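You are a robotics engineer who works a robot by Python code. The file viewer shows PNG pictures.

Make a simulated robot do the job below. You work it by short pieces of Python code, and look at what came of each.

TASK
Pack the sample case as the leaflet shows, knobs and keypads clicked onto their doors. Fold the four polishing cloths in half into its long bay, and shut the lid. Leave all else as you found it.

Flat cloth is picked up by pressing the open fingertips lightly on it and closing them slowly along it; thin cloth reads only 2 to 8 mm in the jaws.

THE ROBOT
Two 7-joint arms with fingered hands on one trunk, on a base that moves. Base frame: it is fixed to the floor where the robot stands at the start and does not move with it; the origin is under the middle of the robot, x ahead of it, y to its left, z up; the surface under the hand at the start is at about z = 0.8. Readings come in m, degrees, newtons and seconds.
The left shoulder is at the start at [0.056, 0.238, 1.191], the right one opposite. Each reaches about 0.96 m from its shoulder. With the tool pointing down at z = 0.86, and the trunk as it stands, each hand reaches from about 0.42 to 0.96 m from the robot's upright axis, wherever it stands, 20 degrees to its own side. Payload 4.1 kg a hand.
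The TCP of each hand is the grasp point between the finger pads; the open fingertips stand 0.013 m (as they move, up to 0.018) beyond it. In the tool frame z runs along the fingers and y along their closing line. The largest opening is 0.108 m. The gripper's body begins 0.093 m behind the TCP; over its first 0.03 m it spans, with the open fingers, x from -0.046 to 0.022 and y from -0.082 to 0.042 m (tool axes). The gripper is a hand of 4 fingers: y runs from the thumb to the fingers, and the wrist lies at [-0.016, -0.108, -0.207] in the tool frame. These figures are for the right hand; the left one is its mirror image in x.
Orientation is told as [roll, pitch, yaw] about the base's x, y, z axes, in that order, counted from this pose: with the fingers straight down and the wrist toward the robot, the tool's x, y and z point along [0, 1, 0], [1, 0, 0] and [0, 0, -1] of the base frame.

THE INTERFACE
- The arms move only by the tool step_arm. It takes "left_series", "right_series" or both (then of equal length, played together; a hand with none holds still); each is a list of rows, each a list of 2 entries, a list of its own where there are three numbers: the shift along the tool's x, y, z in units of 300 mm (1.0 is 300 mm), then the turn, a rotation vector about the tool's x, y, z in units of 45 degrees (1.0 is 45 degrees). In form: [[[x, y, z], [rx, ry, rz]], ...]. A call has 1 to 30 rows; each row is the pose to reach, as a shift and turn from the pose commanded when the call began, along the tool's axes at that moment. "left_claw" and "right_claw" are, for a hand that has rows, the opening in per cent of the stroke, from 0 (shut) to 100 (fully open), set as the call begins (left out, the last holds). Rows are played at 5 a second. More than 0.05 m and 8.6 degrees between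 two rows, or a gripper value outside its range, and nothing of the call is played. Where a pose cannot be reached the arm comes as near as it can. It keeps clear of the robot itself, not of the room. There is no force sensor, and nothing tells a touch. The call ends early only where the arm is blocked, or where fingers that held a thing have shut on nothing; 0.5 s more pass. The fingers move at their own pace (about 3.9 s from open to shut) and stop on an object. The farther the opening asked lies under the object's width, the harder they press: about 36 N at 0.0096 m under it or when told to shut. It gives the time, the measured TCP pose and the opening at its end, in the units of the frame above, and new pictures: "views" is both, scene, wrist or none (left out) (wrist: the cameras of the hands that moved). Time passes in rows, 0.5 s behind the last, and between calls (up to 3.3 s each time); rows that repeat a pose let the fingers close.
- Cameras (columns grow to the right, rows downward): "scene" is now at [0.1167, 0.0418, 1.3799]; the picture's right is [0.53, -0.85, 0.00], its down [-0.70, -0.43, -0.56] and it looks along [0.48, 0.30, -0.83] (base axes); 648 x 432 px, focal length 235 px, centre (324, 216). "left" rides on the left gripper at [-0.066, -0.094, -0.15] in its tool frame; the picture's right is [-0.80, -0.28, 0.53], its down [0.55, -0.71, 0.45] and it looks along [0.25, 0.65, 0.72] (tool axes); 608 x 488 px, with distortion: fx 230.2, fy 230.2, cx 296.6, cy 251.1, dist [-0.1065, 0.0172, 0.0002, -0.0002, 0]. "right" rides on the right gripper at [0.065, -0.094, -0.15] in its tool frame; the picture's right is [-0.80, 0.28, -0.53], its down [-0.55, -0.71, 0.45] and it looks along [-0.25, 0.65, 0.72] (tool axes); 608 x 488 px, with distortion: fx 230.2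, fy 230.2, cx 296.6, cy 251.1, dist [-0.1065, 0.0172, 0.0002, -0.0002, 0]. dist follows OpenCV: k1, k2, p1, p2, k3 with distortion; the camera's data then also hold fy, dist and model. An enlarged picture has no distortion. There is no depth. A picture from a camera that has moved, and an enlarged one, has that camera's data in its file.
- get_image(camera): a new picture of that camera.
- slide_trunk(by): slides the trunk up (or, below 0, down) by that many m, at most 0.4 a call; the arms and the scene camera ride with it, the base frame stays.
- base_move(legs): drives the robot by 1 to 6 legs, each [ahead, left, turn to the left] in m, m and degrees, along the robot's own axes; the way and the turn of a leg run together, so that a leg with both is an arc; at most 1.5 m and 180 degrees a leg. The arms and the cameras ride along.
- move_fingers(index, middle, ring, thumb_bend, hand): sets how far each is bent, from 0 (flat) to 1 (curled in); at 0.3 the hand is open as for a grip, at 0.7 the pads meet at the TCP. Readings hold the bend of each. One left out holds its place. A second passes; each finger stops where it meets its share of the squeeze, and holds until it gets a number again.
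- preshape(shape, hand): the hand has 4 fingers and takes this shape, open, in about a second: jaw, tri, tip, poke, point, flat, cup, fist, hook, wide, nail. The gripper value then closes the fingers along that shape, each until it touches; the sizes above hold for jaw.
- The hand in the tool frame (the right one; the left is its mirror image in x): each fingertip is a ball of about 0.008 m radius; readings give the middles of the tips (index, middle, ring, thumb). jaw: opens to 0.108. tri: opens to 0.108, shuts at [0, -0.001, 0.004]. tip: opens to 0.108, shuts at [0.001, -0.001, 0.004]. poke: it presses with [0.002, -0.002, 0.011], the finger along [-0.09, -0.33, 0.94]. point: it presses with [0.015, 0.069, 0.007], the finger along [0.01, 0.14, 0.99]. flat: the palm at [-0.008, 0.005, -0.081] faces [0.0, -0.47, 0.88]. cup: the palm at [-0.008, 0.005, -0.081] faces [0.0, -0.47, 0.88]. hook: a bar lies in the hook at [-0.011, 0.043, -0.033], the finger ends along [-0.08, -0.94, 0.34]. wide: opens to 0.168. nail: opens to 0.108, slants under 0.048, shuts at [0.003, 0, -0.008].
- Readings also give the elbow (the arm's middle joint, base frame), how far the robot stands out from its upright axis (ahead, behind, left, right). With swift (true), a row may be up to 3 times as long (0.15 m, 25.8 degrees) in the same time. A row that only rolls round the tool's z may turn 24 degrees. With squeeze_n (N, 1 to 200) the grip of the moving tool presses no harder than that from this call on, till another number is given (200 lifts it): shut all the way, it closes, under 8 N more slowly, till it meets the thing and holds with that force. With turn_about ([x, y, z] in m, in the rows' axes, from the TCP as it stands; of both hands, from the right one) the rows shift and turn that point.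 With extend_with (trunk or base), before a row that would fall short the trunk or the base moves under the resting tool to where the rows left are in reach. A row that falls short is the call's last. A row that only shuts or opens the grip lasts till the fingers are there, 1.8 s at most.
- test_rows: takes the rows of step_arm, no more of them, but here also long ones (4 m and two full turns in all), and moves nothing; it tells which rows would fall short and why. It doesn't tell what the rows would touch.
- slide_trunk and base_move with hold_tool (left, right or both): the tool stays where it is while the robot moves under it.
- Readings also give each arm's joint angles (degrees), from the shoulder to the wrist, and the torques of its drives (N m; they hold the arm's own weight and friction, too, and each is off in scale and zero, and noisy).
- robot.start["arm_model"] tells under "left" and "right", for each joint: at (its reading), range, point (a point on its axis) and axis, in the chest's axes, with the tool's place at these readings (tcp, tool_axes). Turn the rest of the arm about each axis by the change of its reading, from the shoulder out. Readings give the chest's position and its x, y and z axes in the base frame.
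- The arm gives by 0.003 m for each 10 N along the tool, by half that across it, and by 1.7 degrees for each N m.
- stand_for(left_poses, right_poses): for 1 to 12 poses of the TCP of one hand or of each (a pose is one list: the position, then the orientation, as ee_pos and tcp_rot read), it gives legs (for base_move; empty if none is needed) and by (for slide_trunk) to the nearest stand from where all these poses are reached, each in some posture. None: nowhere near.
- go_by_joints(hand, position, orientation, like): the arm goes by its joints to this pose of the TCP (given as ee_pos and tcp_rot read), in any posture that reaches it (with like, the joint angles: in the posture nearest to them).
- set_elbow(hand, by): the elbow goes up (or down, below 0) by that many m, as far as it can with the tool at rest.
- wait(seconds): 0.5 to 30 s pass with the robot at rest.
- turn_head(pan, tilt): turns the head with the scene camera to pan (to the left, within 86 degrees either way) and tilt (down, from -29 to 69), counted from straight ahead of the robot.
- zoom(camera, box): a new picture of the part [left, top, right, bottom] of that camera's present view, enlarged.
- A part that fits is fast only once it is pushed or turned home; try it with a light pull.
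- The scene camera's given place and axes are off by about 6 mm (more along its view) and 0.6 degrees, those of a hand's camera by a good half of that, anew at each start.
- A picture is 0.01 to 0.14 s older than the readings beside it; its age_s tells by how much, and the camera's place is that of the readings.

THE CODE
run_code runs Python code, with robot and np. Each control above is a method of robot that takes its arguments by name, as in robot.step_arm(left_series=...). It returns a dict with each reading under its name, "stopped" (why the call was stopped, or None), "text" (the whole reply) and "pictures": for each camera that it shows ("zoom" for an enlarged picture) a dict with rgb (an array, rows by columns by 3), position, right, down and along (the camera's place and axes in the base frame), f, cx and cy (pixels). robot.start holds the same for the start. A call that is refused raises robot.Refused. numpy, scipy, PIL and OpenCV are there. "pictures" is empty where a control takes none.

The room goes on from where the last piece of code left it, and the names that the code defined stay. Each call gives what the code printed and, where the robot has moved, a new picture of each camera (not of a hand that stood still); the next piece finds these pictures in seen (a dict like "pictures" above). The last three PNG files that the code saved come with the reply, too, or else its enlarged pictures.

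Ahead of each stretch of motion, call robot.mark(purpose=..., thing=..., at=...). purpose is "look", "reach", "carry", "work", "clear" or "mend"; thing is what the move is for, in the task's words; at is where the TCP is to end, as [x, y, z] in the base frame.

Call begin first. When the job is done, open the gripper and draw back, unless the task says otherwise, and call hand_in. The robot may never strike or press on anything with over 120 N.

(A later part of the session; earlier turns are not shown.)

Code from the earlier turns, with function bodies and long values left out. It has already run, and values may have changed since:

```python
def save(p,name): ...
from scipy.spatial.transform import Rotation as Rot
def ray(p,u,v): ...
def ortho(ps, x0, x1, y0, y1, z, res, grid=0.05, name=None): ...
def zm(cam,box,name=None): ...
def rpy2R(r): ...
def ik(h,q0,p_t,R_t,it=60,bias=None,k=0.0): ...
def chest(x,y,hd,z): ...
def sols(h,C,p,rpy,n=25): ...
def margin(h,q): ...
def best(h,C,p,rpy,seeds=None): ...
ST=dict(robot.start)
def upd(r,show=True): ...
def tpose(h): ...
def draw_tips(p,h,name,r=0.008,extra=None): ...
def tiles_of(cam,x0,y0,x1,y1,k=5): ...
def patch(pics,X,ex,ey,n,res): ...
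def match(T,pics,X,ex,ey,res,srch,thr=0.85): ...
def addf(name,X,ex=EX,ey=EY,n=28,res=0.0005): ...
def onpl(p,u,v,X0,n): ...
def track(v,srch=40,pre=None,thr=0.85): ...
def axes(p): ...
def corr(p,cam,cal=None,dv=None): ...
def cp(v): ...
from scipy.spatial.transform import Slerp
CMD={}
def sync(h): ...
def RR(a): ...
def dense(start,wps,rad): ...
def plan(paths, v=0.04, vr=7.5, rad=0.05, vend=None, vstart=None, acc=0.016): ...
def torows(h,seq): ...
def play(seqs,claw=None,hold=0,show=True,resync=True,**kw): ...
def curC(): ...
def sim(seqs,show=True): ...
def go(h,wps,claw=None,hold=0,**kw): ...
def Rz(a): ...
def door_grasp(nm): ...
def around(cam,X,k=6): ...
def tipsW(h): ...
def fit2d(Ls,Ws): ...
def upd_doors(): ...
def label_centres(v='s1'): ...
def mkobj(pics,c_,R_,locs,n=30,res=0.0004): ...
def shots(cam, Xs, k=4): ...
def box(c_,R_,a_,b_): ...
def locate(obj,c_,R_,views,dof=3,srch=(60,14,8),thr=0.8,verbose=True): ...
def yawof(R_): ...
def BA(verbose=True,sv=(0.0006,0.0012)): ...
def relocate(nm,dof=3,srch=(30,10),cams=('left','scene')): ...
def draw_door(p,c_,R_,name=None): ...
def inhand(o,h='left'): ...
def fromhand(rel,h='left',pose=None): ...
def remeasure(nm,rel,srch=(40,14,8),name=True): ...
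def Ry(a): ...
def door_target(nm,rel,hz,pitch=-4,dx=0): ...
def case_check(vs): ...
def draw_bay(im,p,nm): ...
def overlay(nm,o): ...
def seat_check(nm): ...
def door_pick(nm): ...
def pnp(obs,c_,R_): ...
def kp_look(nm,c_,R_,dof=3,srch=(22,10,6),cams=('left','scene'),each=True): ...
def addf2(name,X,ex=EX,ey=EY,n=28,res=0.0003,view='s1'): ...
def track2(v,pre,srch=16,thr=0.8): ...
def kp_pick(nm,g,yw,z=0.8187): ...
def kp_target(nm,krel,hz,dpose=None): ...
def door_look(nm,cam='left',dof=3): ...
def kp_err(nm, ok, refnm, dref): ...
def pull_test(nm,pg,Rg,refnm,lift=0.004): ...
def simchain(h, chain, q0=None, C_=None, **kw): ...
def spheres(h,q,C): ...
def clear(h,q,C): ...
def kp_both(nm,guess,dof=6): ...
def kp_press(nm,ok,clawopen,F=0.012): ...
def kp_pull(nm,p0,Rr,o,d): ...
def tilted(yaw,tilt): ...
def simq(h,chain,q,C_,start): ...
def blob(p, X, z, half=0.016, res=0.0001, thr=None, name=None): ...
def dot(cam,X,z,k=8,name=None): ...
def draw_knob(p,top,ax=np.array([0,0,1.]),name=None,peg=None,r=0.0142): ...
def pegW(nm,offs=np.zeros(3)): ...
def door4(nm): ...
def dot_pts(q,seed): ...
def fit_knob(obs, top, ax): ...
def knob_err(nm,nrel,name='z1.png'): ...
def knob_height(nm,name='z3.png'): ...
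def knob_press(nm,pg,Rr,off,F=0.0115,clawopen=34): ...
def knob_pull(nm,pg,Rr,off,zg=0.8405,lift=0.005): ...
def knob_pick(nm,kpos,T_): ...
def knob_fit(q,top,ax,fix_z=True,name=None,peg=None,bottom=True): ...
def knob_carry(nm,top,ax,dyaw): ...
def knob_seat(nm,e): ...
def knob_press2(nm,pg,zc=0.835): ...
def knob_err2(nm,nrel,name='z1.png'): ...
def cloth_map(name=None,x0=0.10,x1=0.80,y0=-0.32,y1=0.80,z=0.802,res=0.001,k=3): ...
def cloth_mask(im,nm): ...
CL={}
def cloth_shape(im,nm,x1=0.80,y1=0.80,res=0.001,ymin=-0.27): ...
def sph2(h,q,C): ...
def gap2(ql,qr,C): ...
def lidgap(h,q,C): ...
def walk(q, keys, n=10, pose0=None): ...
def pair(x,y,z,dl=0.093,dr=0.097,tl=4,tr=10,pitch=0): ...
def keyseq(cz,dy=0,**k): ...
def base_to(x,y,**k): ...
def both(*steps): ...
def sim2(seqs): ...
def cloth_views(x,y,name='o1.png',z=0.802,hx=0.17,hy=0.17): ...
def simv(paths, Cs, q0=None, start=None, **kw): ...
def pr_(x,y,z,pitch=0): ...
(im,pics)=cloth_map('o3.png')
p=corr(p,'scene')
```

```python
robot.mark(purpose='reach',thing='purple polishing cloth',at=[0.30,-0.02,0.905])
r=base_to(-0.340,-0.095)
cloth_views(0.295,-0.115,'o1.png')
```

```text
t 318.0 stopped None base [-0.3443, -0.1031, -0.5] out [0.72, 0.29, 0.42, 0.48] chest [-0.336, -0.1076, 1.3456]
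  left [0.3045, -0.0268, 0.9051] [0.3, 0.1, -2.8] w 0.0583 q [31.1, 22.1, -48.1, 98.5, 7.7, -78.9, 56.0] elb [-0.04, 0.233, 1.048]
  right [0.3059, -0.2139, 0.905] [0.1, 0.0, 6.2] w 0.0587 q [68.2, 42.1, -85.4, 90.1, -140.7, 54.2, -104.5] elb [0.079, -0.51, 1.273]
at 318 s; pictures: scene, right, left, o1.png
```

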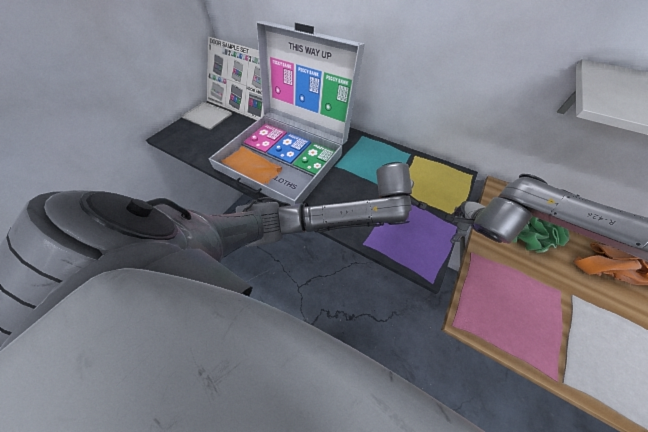

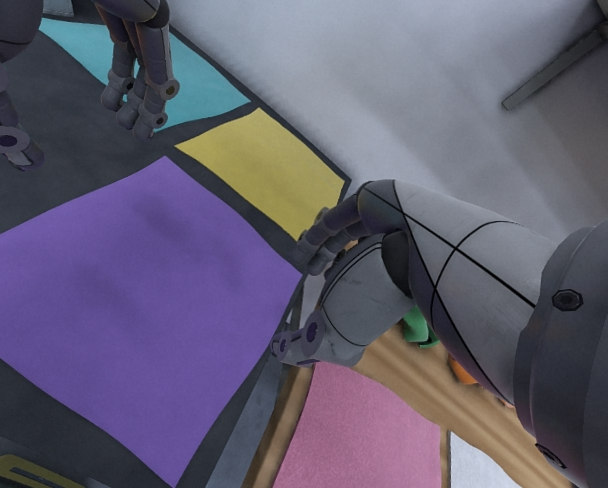

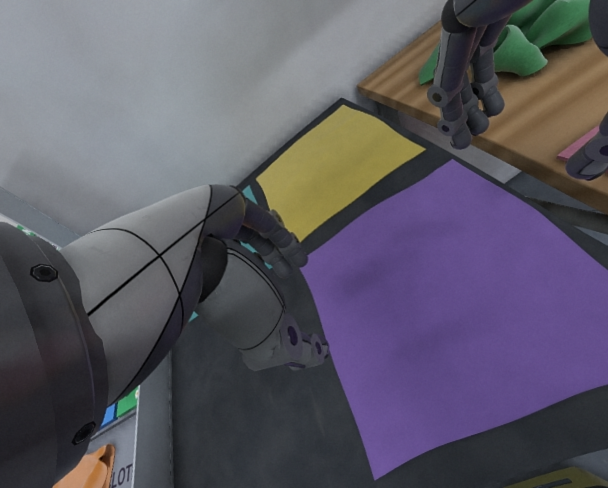

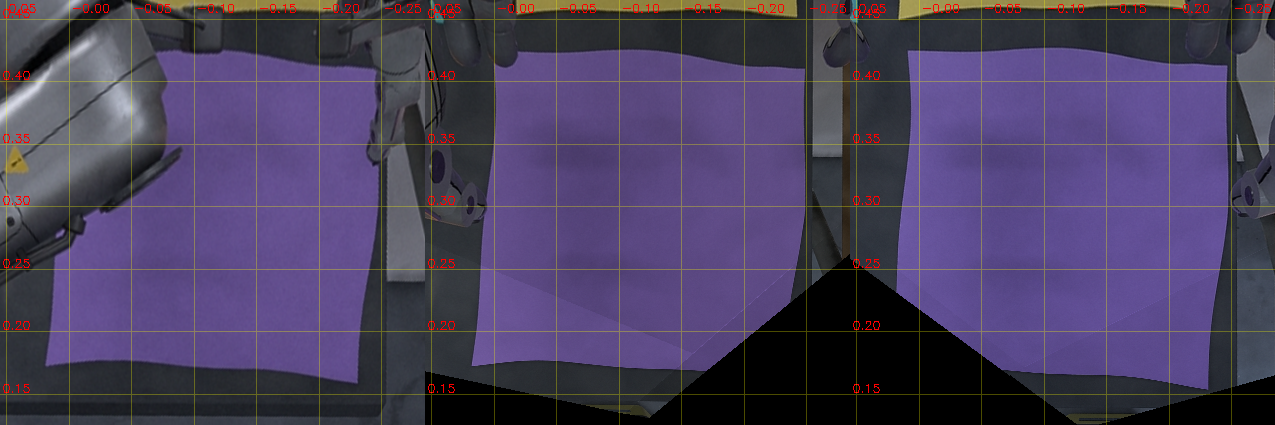

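```python
def pairc(x,y,z,yaw=0,sep=0.196,tl=1.5,tr=3.5):
    u=Rz(yaw)@np.array([0,1.,0]) if np.shape(Rz(yaw))==(3,3) else None
    c=np.array([x,y,z])
    return {'left':(c+u*sep/2,rpy2R([0,0,yaw-tl])),'right':(c-u*sep/2,rpy2R([0,0,yaw+tr]))}
print(Rz(90).round(2))
Z0=[0,0,0]
GP=pairc(0.2875,-0.119,0.8113,-3.6)
print({h:GP[h][0] for h in GP})
s=plan(both((GP,[0,0,0.025],0.025),(GP,Z0,0.008)),acc=0.005,rad=0.02,vend=0.002)
ok=sim2(s)
UP=pairc(0.17,-0.119,1.0)
simv([both((GP,Z0)),both((GP,[0,0,0.10]),(UP,Z0))],[None,None])
```

```text
[[ 0. -1.  0.]
 [ 1.  0.  0.]
 [ 0.  0.  1.]]
{'left': array([ 0.2937, -0.0212,  0.8113]), 'right': array([ 0.2813, -0.2168,  0.8113])}
sim N 9 L [ 26.  21. -52.  87.   3. -64.  56.] 38 R [  60.   36.  -86.   84. -152.   55.  -95.] 12 gap 0.028 lid 0.355
every row is in reach
left fingertips at the last pose, as now bent (base frame): [[0.331, -0.031, 0.807], [0.331, -0.013, 0.807], [0.334, 0.004, 0.811], [0.256, -0.012, 0.808]]
right fingertips at the last pose, as now bent (base frame): [[0.32, -0.207, 0.807], [0.319, -0.226, 0.808], [0.32, -0.243, 0.812], [0.244, -0.219, 0.809]]
from [ 0.304 -0.027  0.905] N 5 L [ 26.  21. -52.  87.   3. -64.  57.] 38 R [  59.   36.  -86.   84. -152.   55.  -95.] 12 gap 0.028 lid 0.355
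from [ 0.294 -0.021  0.811] N 9 L [  25.   25.  -49.  130.    4. -104.   60.] 11 R [  71.   51.  -82.  123. -142.   78.  -89.] 13 gap 0.03 lid 0.356
at 318 s; pictures: scene
```

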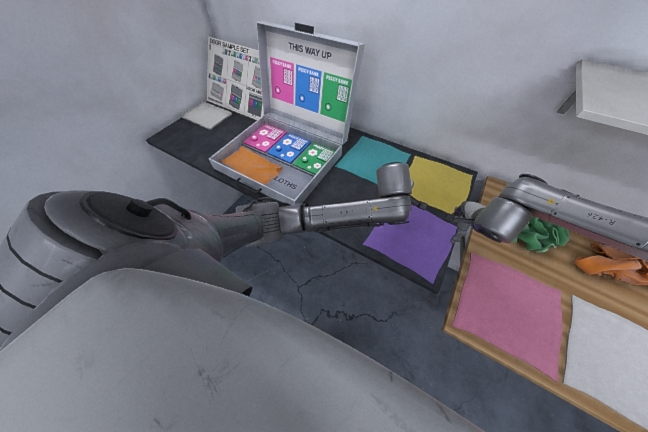

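```python
GP=pairc(0.2875,-0.122,0.8113,-3.6)
robot.mark(purpose='reach',thing='purple polishing cloth',at=GP['left'][0].round(3).tolist())
s=plan(both((GP,[0,0,0.025],0.025),(GP,Z0,0.008)),acc=0.005,rad=0.02,vend=0.002)
r=play(s)
if not r['stopped']:
    robot.mark(purpose='work',thing='purple polishing cloth',at=GP['left'][0].round(3).tolist())
    r=play({h:[CMD[h]]*10 for h in GP},claw=0,squeeze_n=25)
    print(ST['left_fingertips'],ST['right_fingertips'])
cloth_views(0.295,-0.115,'o1.png')
```

```text
t320.4 N9 left [0.2933, -0.0225, 0.8134] [0.0, -0.3, -5.0] w 0.0593 dev mm [-0.4  1.7  2.1] [-0.  -0.3  0.1] q [ 26.  21. -52.  88.   3. -65.  57.] elb [-0.069, 0.229, 1.028] out [0.71, 0.29, 0.42, 0.46] cz 1.3452
t320.4 N9 right [0.2815, -0.2173, 0.8137] [0.0, -0.2, 0.0] w 0.0594 dev mm [0.2 2.5 2.4] [-0.  -0.2  0.1] q [  60.   37.  -86.   85. -152.   55.  -95.] elb [0.065, -0.492, 1.208] out [0.71, 0.29, 0.42, 0.46] cz 1.3452
STOPPED stopped in row 3 (left hand): the held thing left the tool; the commanded pose is now the measured one
t323.7 N10 left [0.2934, -0.0226, 0.814] [0.0, -0.1, -5.0] w 0.0107 dev mm [0. 0. 0.] [0. 0. 0.] q [ 26.  21. -52.  88.   3. -65.  57.] elb [-0.069, 0.229, 1.028] out [0.7, 0.29, 0.42, 0.46] cz 1.3451
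t323.7 N10 right [0.2814, -0.2175, 0.8125] [0.0, 0.0, 0.1] w 0.0179 dev mm [0. 0. 0.] [0. 0. 0.] q [  60.   36.  -86.   85. -152.   55.  -95.] elb [0.065, -0.492, 1.208] out [0.7, 0.29, 0.42, 0.46] cz 1.3451
[[-0.0092, 0.014, 0.0041], [0.0093, 0.0206, 0.0051], [0.0274, 0.0132, 0.0012], [-0.0008, -0.009, 0.0025]] [[0.0083, 0.0181, 0.003], [-0.009, 0.0166, 0.0038], [-0.0275, 0.016, -0.0006], [0.0042, 0.004, -0.0026]]
at 324 s; pictures: scene, right, left, o1.png
```

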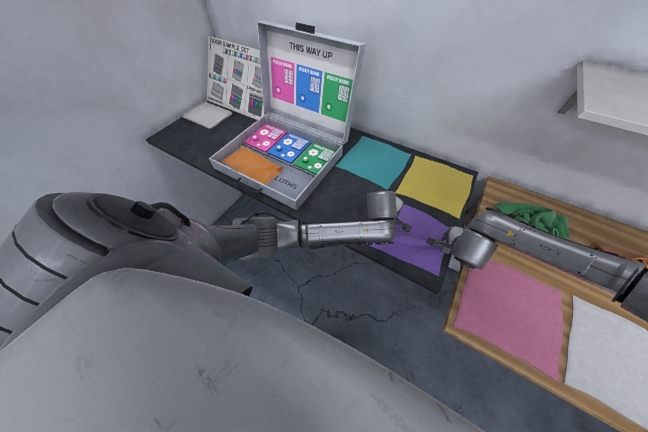

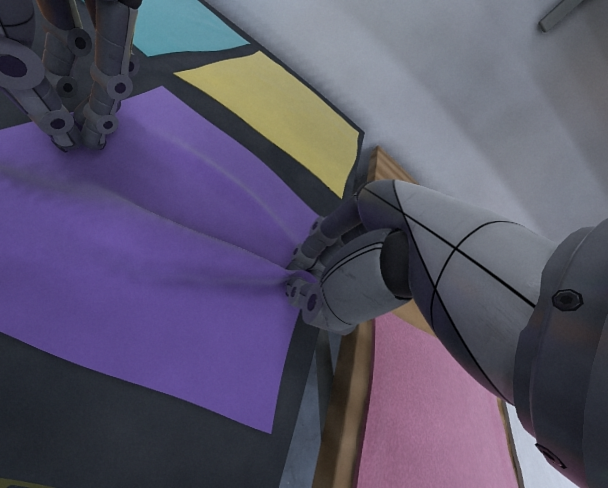

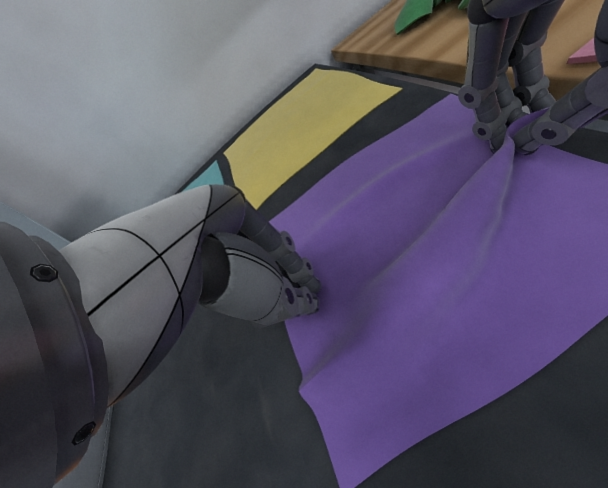

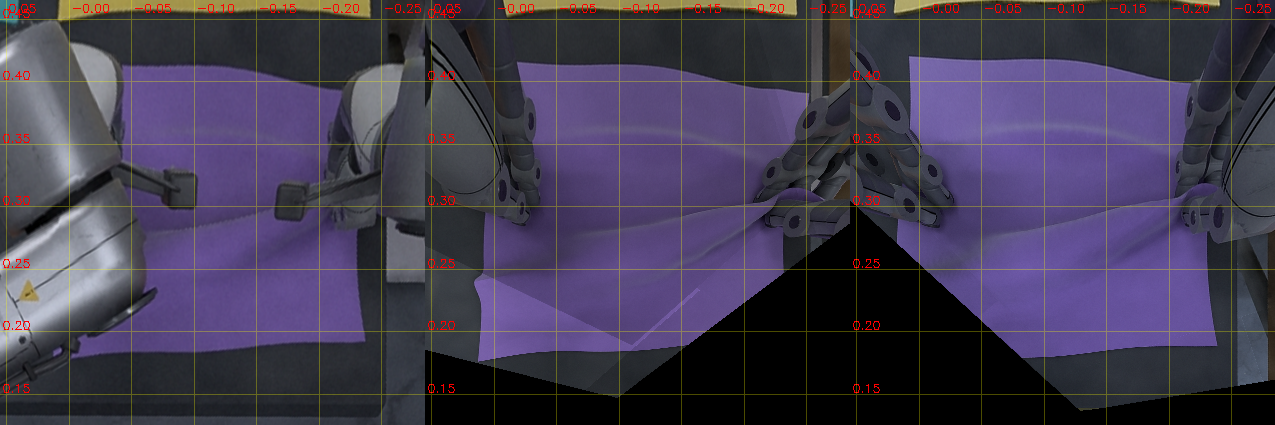

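```python
r=robot.get_image(camera='right'); print(r['text'][:1500]); print([k for k in r])
save(zm('right',[20,80,150,184]),'o1.png'); save(zm('left',[250,240,380,344]),'o2.png'); save(zm('left',[450,90,580,194]),'o3.png')
print(ST['left_bend'],ST['right_bend'],ST['left_joint torques'],ST['right_joint torques'])
```

```text
taken
['stopped', 'text', 'taken', 'pictures']
[0.66, 0.6, 0.66, 0.7] [0.64, 0.64, 0.64, 0.76] [13.39, 3.0, 4.07, 7.44, -0.8, 0.26, 0.01] [18.8, 8.59, 6.88, 2.77, 0.61, 0.23, -0.27]
at 324 s; pictures: o1.png, o2.png, o3.png
```

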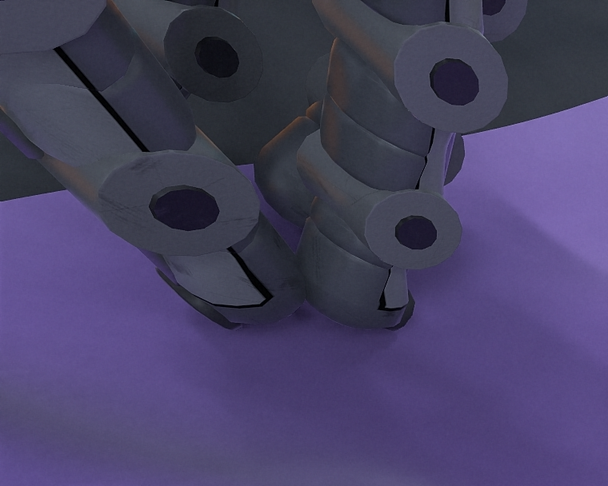

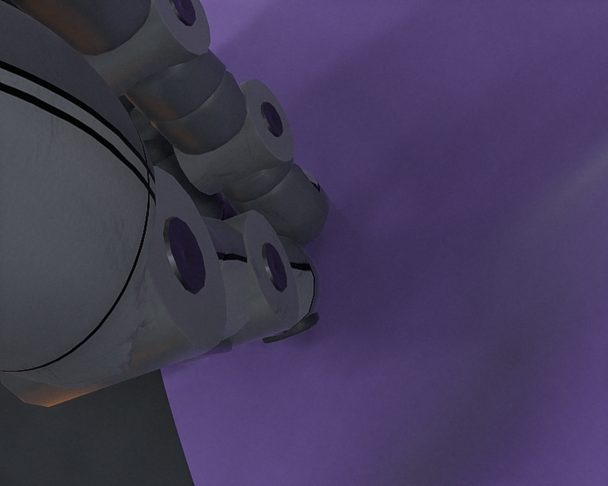

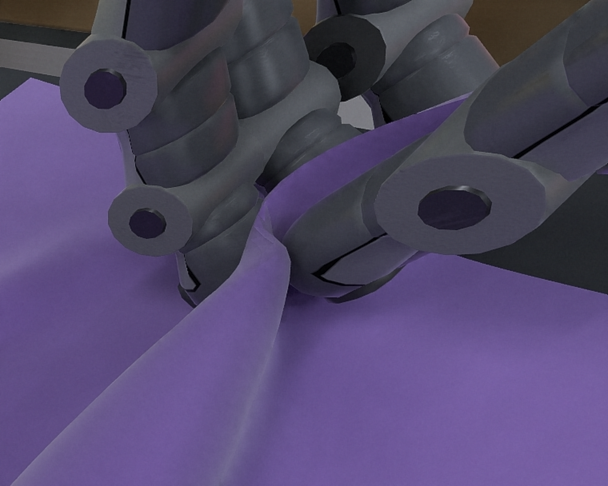

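```python
RL=rpy2R([0,-1.5,-5.1])
print('thumb lower?',(RL@np.array([0,-0.037,0.003])).round(4),(RL@np.array([0,0.037,0.004])).round(4))
robot.mark(purpose='mend',thing='purple polishing cloth',at=[0.284,-0.025,0.8113])
p0=CMD['left'][0]
rows=[]
zs=[0.818,0.823,0.826,0.827,0.827,0.826,0.824,0.821,0.818,0.815,0.8128,0.8113]
xs=np.interp(range(12),[0,1,7,11],[p0[0],p0[0],0.284,0.284]); ys=np.interp(range(12),[0,1,7,11],[p0[1],p0[1],-0.025,-0.025])
rs=Slerp([0,5,11],Rot.from_matrix([CMD['left'][1],RL,RL]))(range(12)).as_matrix()
s=[(np.array([x,y,z]),R) for x,y,z,R in zip(xs,ys,zs,rs)]
r=play({'left':s[:2]}) if False else None
r=play({'left':s},claw=52)
print(ST['left_fingertips'],ST['left_bend'],ST['right_gripper_width'],ST['right_fingertips'])
cloth_views(0.295,-0.115,'o1.png'); save(around('right',[0.284,-0.025,0.81],4),'o2.png')
```

```text
thumb lower? [-0.0368  0.0033 -0.004 ] [ 0.0369 -0.0033 -0.003 ]
t327.2 N12 left [0.2833, -0.0252, 0.8139] [0.0, -1.3, -5.0] w 0.0566 dev mm [-0.7 -0.2  2.6] [0.  0.2 0.1] q [ 25.  20. -52.  90.   0. -65.  58.] elb [-0.079, 0.23, 1.022] out [0.7, 0.29, 0.42, 0.46] cz 1.3452
[[-0.0087, 0.0357, 0.0039], [0.0089, 0.0362, 0.0037], [0.0274, 0.0367, 0.0013], [0.0034, -0.0355, 0.0028]] [0.49, 0.49, 0.49, 0.49] 0.0157 [[0.0079, 0.0177, 0.0041], [-0.01, 0.0156, 0.0028], [-0.0266, 0.015, 0.0011], [0.0042, 0.004, -0.0026]]
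at 327 s; pictures: scene, left, o1.png, o2.png
```

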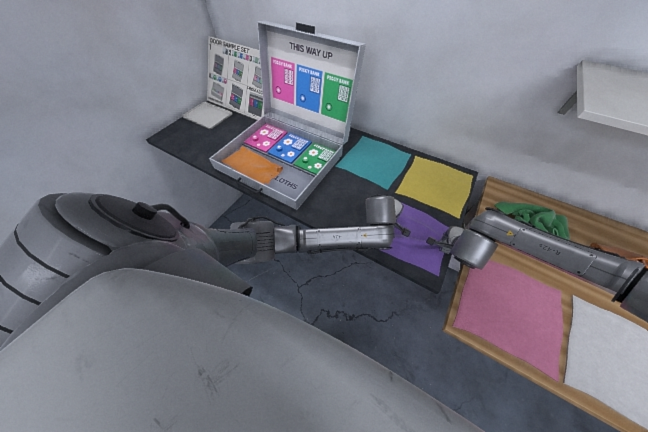

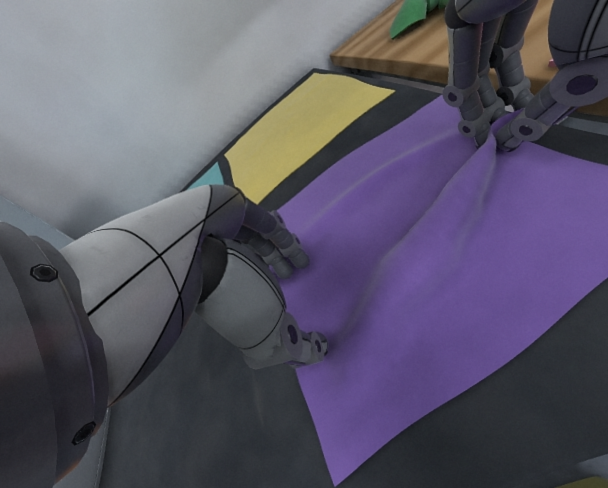

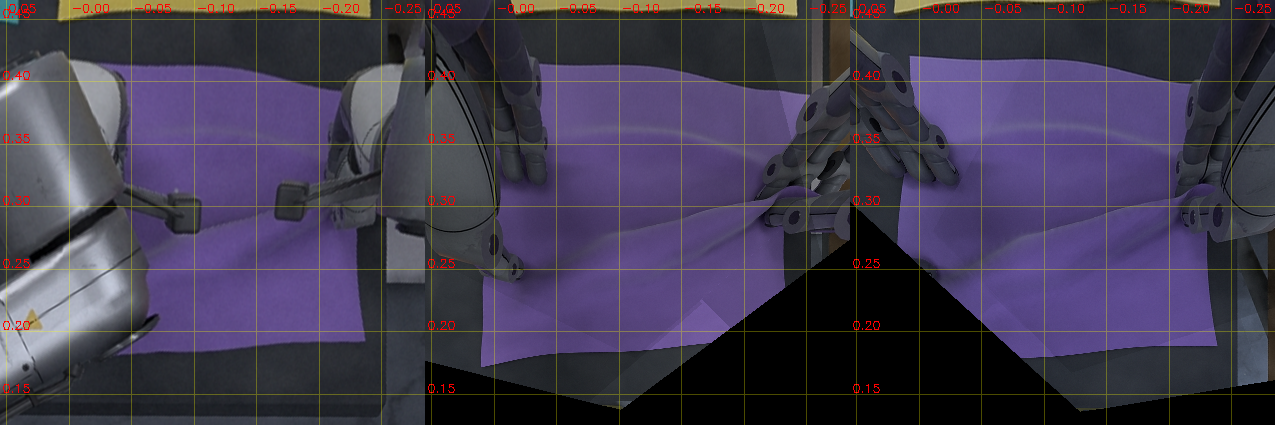

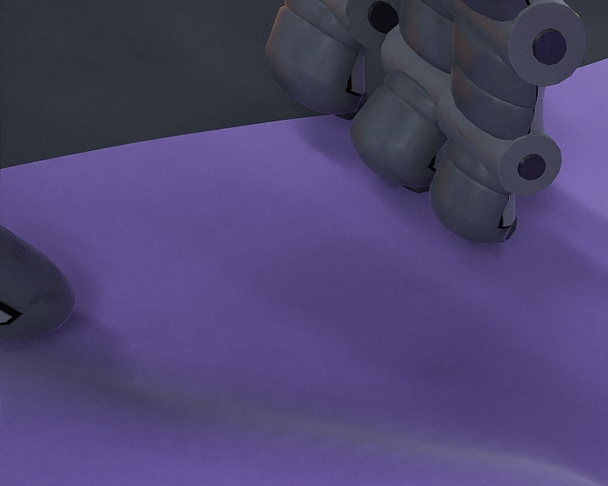

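```python
r=play({'left':[CMD['left']]*2},claw=28)
print(ST['left_fingertips'],ST['left_bend'])
cloth_views(0.295,-0.115,'o1.png'); save(around('right',[0.284,-0.025,0.81],4),'o2.png')
```

```text
t328.9 N2 left [0.2848, -0.0251, 0.8114] [-0.1, -1.8, -5.0] w 0.0163 dev mm [ 0.8 -0.1  0.1] [-0.1 -0.3  0.1] q [ 25.  20. -52.  89.  -0. -64.  58.] elb [-0.081, 0.23, 1.021] out [0.68, 0.29, 0.42, 0.46] cz 1.3451
[[-0.0064, 0.0063, 0.0024], [0.0096, 0.013, 0.0018], [0.0267, 0.0109, 0.0001], [-0.0006, -0.0089, -0.0002]] [0.71, 0.67, 0.68, 0.64]
at 329 s; pictures: scene, left, o1.png, o2.png
```

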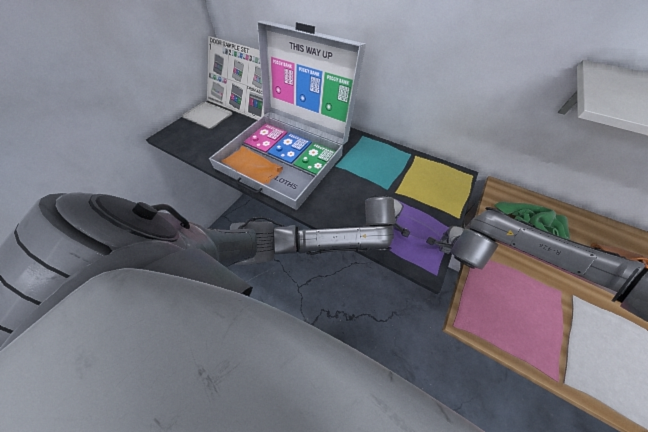

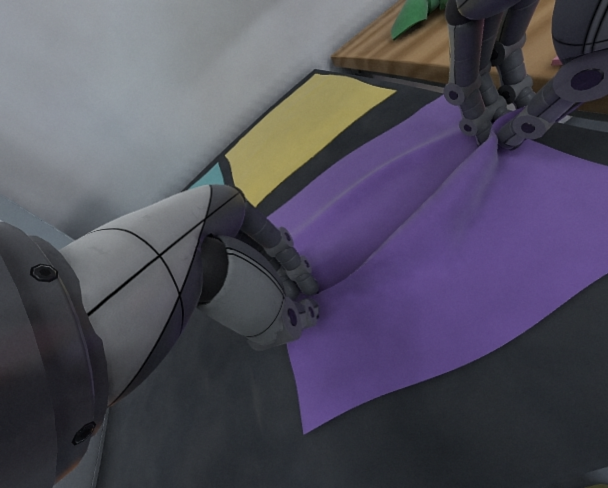

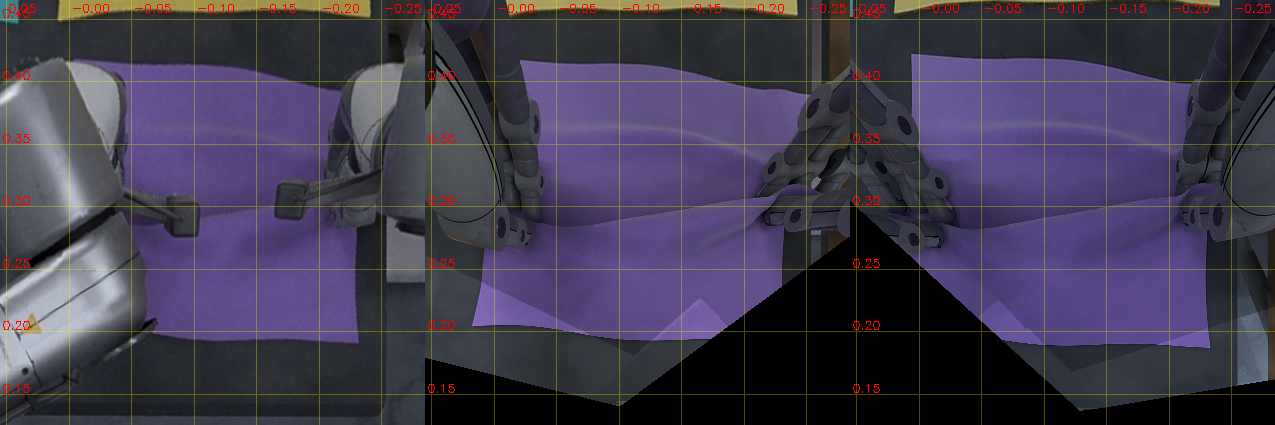

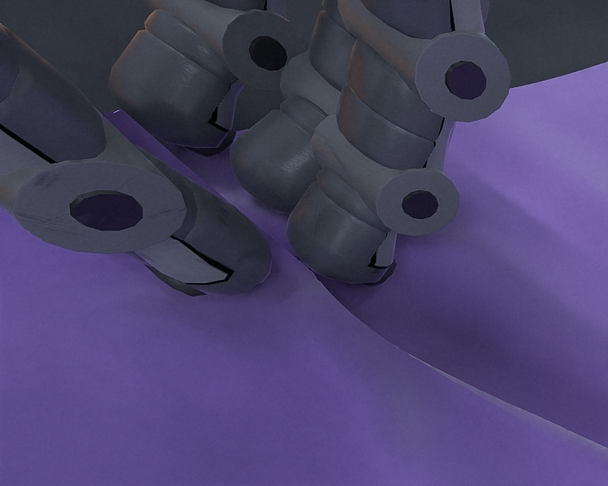

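```python
RL=rpy2R([0,-0.3,-5.1])
robot.mark(purpose='mend',thing='purple polishing cloth',at=[0.303,-0.027,0.8113])
s=plan({'left':[([0.286,-0.025,0.820],RL,0.005),([0.303,-0.027,0.820],RL,0.005),([0.303,-0.027,0.8113],RL,0.004)]},acc=0.003,rad=0.005,vstart=0.004,vend=0.002)
print(len(s['left']))
r=play(s,claw=40)
print(ST['left_fingertips'],ST['left_bend'])
cloth_views(0.295,-0.115,'o1.png'); save(around('right',[0.295,-0.025,0.81],4),'o2.png')
```

```text
7
t331.0 N7 left [0.3032, -0.0269, 0.814] [-0.3, -0.7, -5.0] w 0.0429 dev mm [0.2 0.1 2.7] [-0.3 -0.4  0.1] q [ 27.  19. -51.  86.   3. -64.  56.] elb [-0.065, 0.2209, 1.028] out [0.71, 0.29, 0.41, 0.46] cz 1.3452
[[-0.0095, 0.0281, 0.0042], [0.0105, 0.029, 0.0037], [0.0277, 0.03, 0.001], [0.0036, -0.0305, 0.0031]] [0.55, 0.55, 0.54, 0.54]
at 331 s; pictures: scene, left, o1.png, o2.png
```

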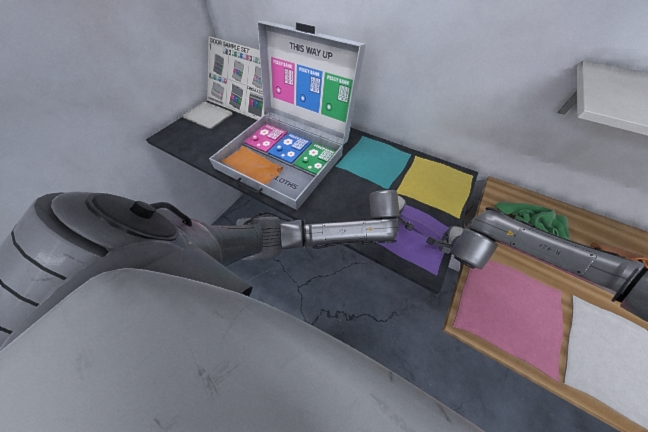

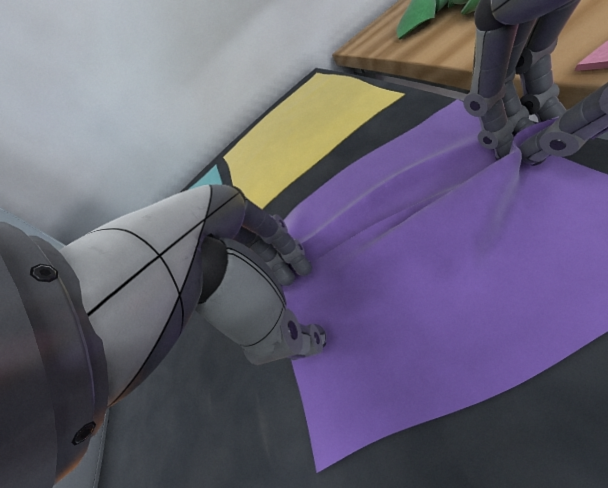

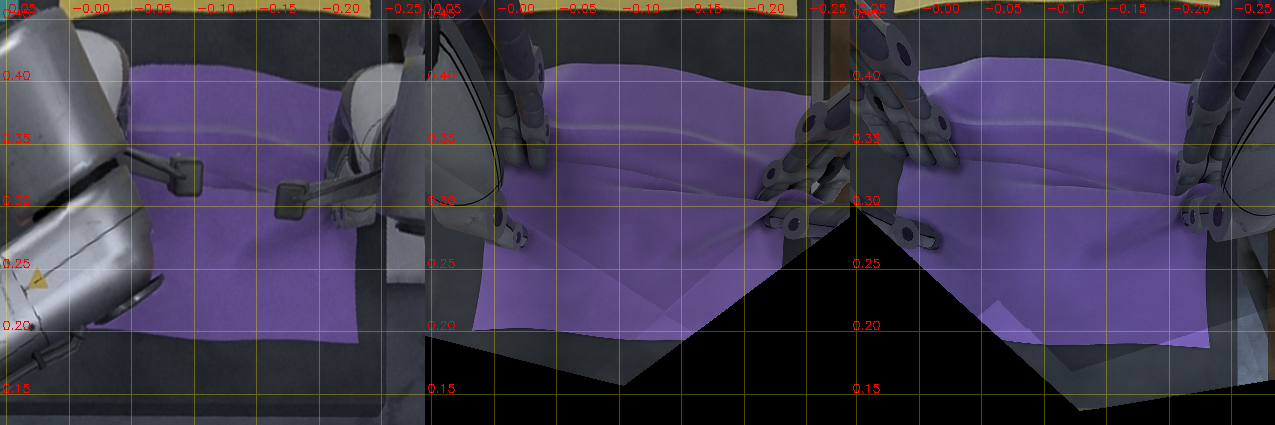

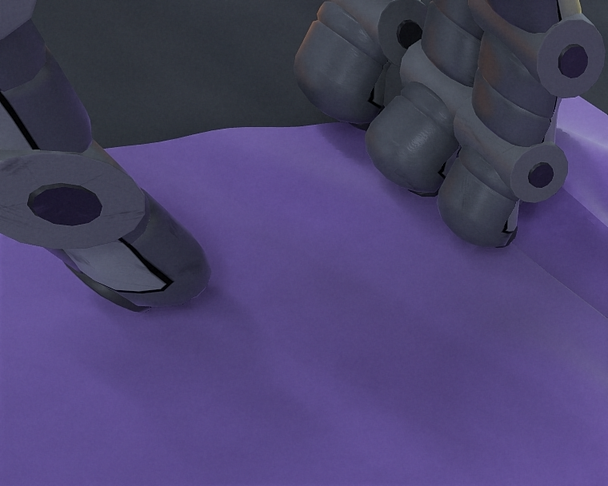

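```python
save(zm('right',[20,50,260,243]),'o1.png'); save(zm('left',[240,150,440,310]),'o2.png'); save(zm('scene',[360,185,470,290]),'o3.png')
```

```text
at 331 s; pictures: o1.png, o2.png, o3.png
```

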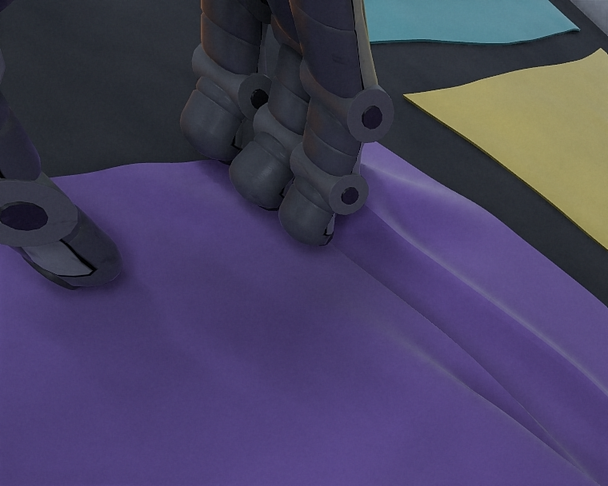

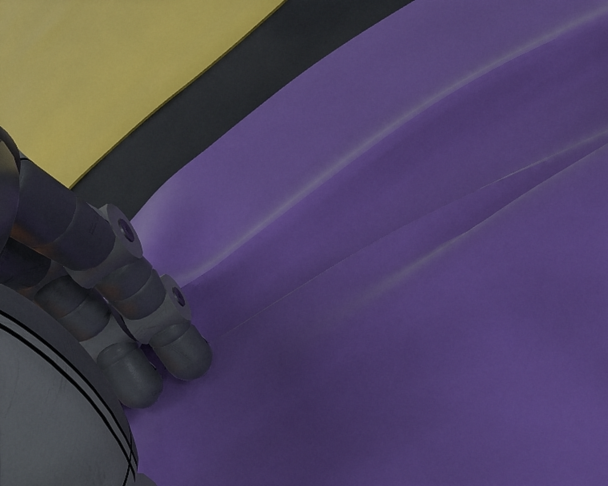

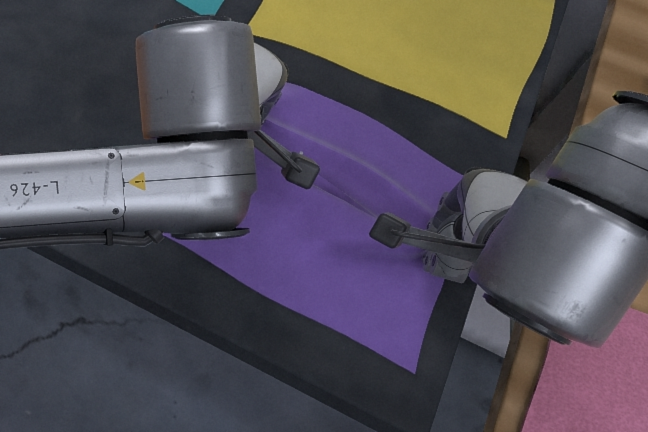

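```python
RL=rpy2R([0,-0.8,-5.1])
robot.mark(purpose='mend',thing='purple polishing cloth',at=[0.319,-0.029,0.8113])
s=plan({'left':[([0.303,-0.027,0.824],RL,0.006),([0.320,-0.029,0.824],RL,0.007),([0.319,-0.029,0.8113],RL,0.005)]},acc=0.003,rad=0.005,vstart=0.004,vend=0.002)
r=play(s)
print(ST['left_fingertips'],ST['left_bend'])
cloth_views(0.295,-0.115,'o1.png'); save(around('right',[0.315,-0.025,0.81],3),'o2.png')
```

```text
t332.9 N7 left [0.319, -0.0293, 0.8136] [0.1, -0.9, -5.1] w 0.0435 dev mm [ 0.  -0.3  2.3] [ 0.1 -0.1  0. ] q [ 29.  19. -51.  83.   4. -62.  56.] elb [-0.052, 0.214, 1.034] out [0.73, 0.29, 0.4, 0.46] cz 1.3452
[[-0.009, 0.0285, 0.0044], [0.0105, 0.029, 0.0037], [0.0277, 0.03, 0.001], [0.0015, -0.0303, 0.0035]] [0.54, 0.54, 0.54, 0.54]
at 333 s; pictures: scene, left, o1.png, o2.png
```

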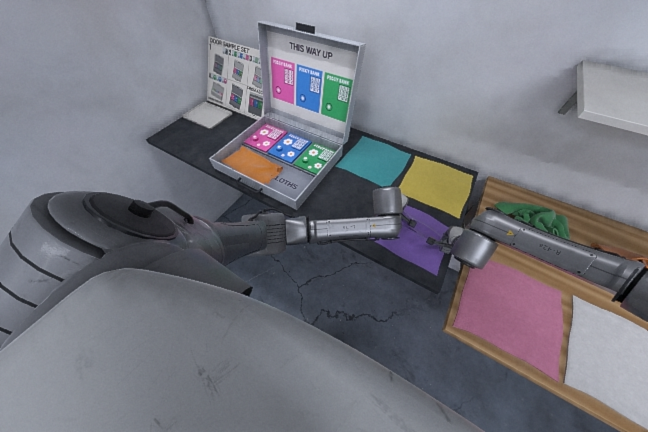

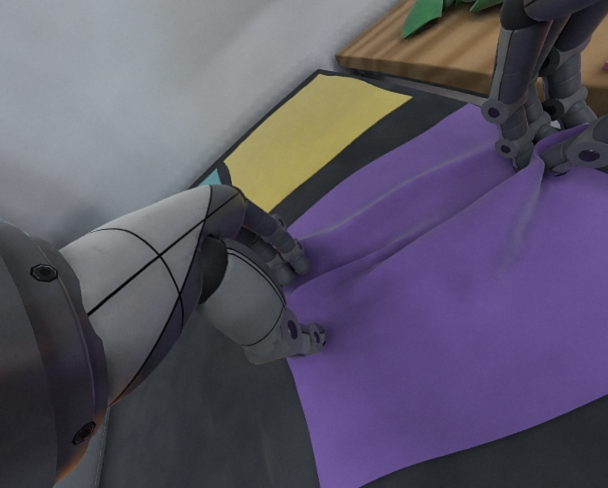

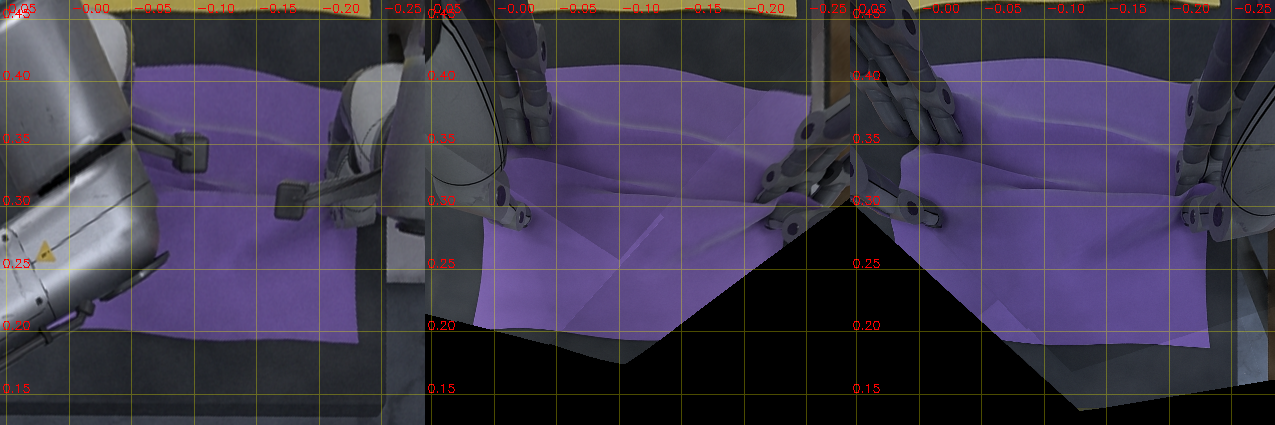

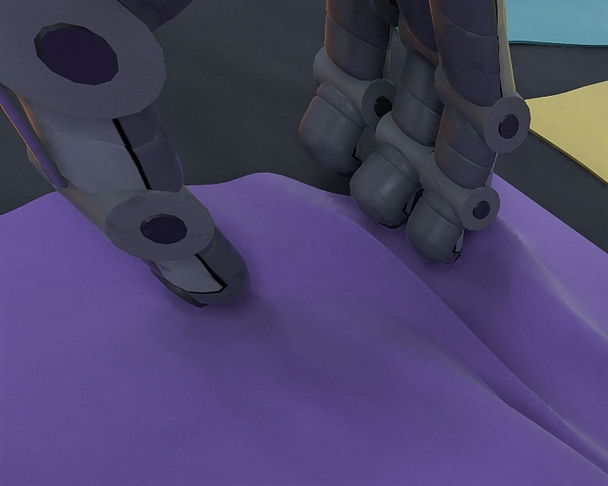

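```python
robot.mark(purpose='mend',thing='purple polishing cloth',at=[0.311,-0.0285,0.8113])
p0=CMD['left'][0]; p1=np.array([0.311,-0.0285,0.8113])
s=[(p0+(p1-p0)*min(1,(i+1)/7),RL) for i in range(10)]
r=play({'left':s},claw=0,squeeze_n=25)
print(ST['left_fingertips'],ST['left_bend'])
cloth_views(0.295,-0.115,'o1.png'); save(around('right',[0.315,-0.025,0.81],3),'o2.png')
```

```text
t335.4 N10 left [0.3099, -0.0275, 0.8145] [0.2, -0.6, -5.2] w 0.0177 dev mm [-1.1  1.   3.2] [ 0.2  0.2 -0.1] q [ 28.  19. -51.  84.   3. -64.  56.] elb [-0.058, 0.218, 1.032] out [0.72, 0.29, 0.41, 0.46] cz 1.3451
[[-0.0089, 0.018, 0.0046], [0.0105, 0.029, 0.0037], [0.0268, 0.0002, 0.0003], [0.0002, -0.0139, 0.0043]] [0.63, 0.54, 0.72, 0.69]
at 335 s; pictures: scene, left, o1.png, o2.png
```

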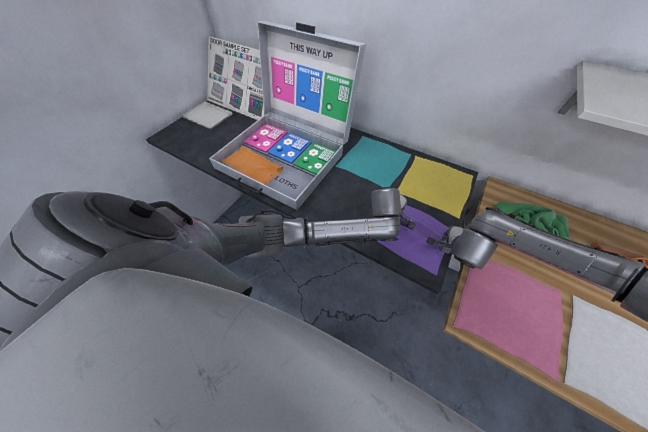

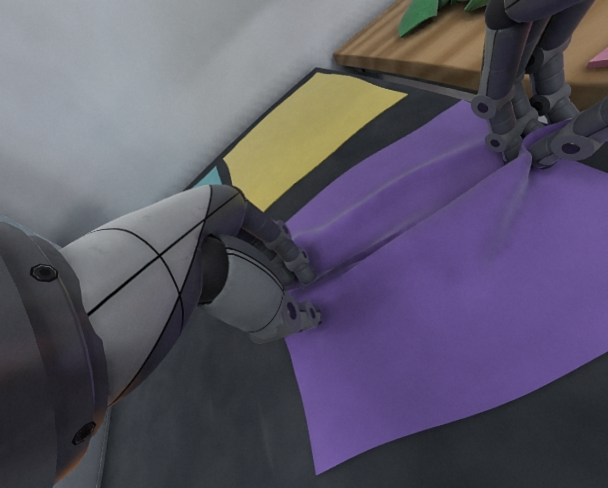

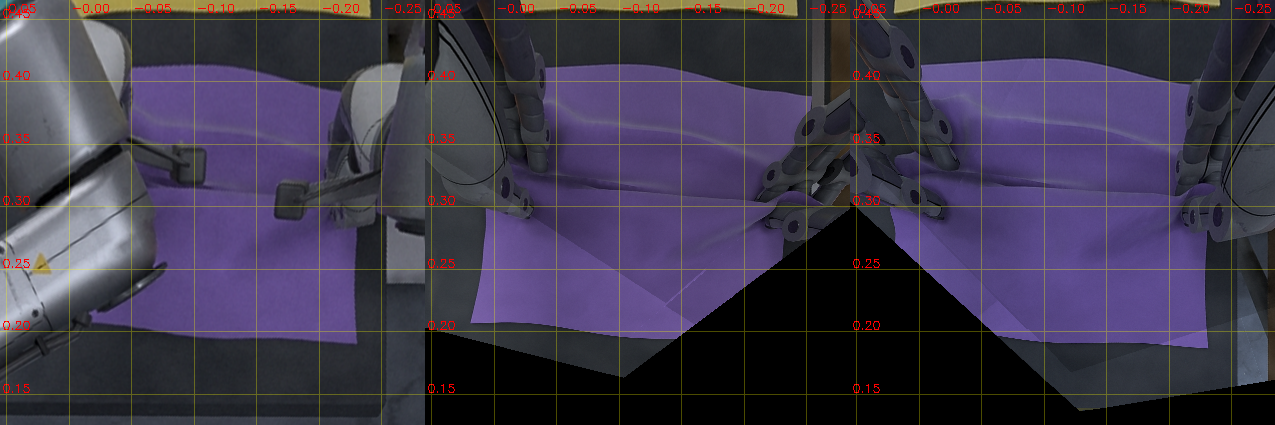

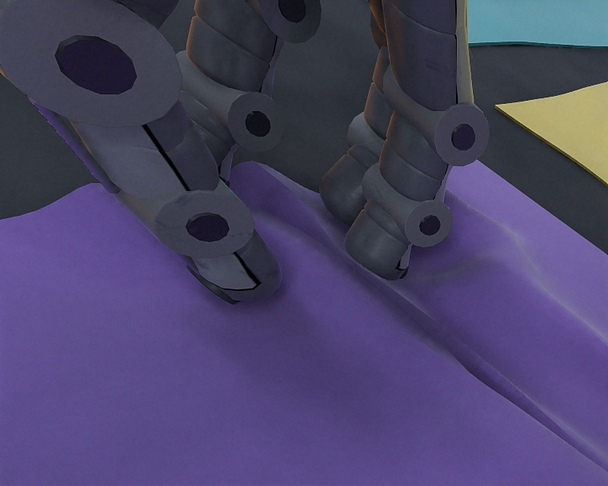

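```python
p0=CMD['left'][0]
s=[(p0+np.array([0,0,min(0.0024,0.0008*(i+1))]),RL) for i in range(6)]
r=play({'left':s})
print(ST['left_fingertips'],ST['left_bend'])
cloth_views(0.295,-0.115,'o1.png'); save(around('right',[0.315,-0.025,0.81],4),'o2.png'); save(around('left',[0.315,-0.035,0.808],5),'o3.png')
```

```text
t337.1 N6 left [0.3105, -0.029, 0.8129] [0.0, -0.9, -5.0] w 0.0098 dev mm [-0.5 -0.5 -0.8] [-0.  -0.1  0.1] q [ 28.  19. -51.  84.   3. -63.  56.] elb [-0.059, 0.218, 1.03] out [0.72, 0.29, 0.41, 0.46] cz 1.3451
[[-0.009, 0.0172, 0.0038], [0.0107, 0.0192, 0.0006], [0.0264, 0.0171, -0.0002], [-0.0029, 0.0019, 0.0015]] [0.63, 0.64, 0.64, 0.7]
at 337 s; pictures: scene, left, o1.png, o2.png, o3.png
```

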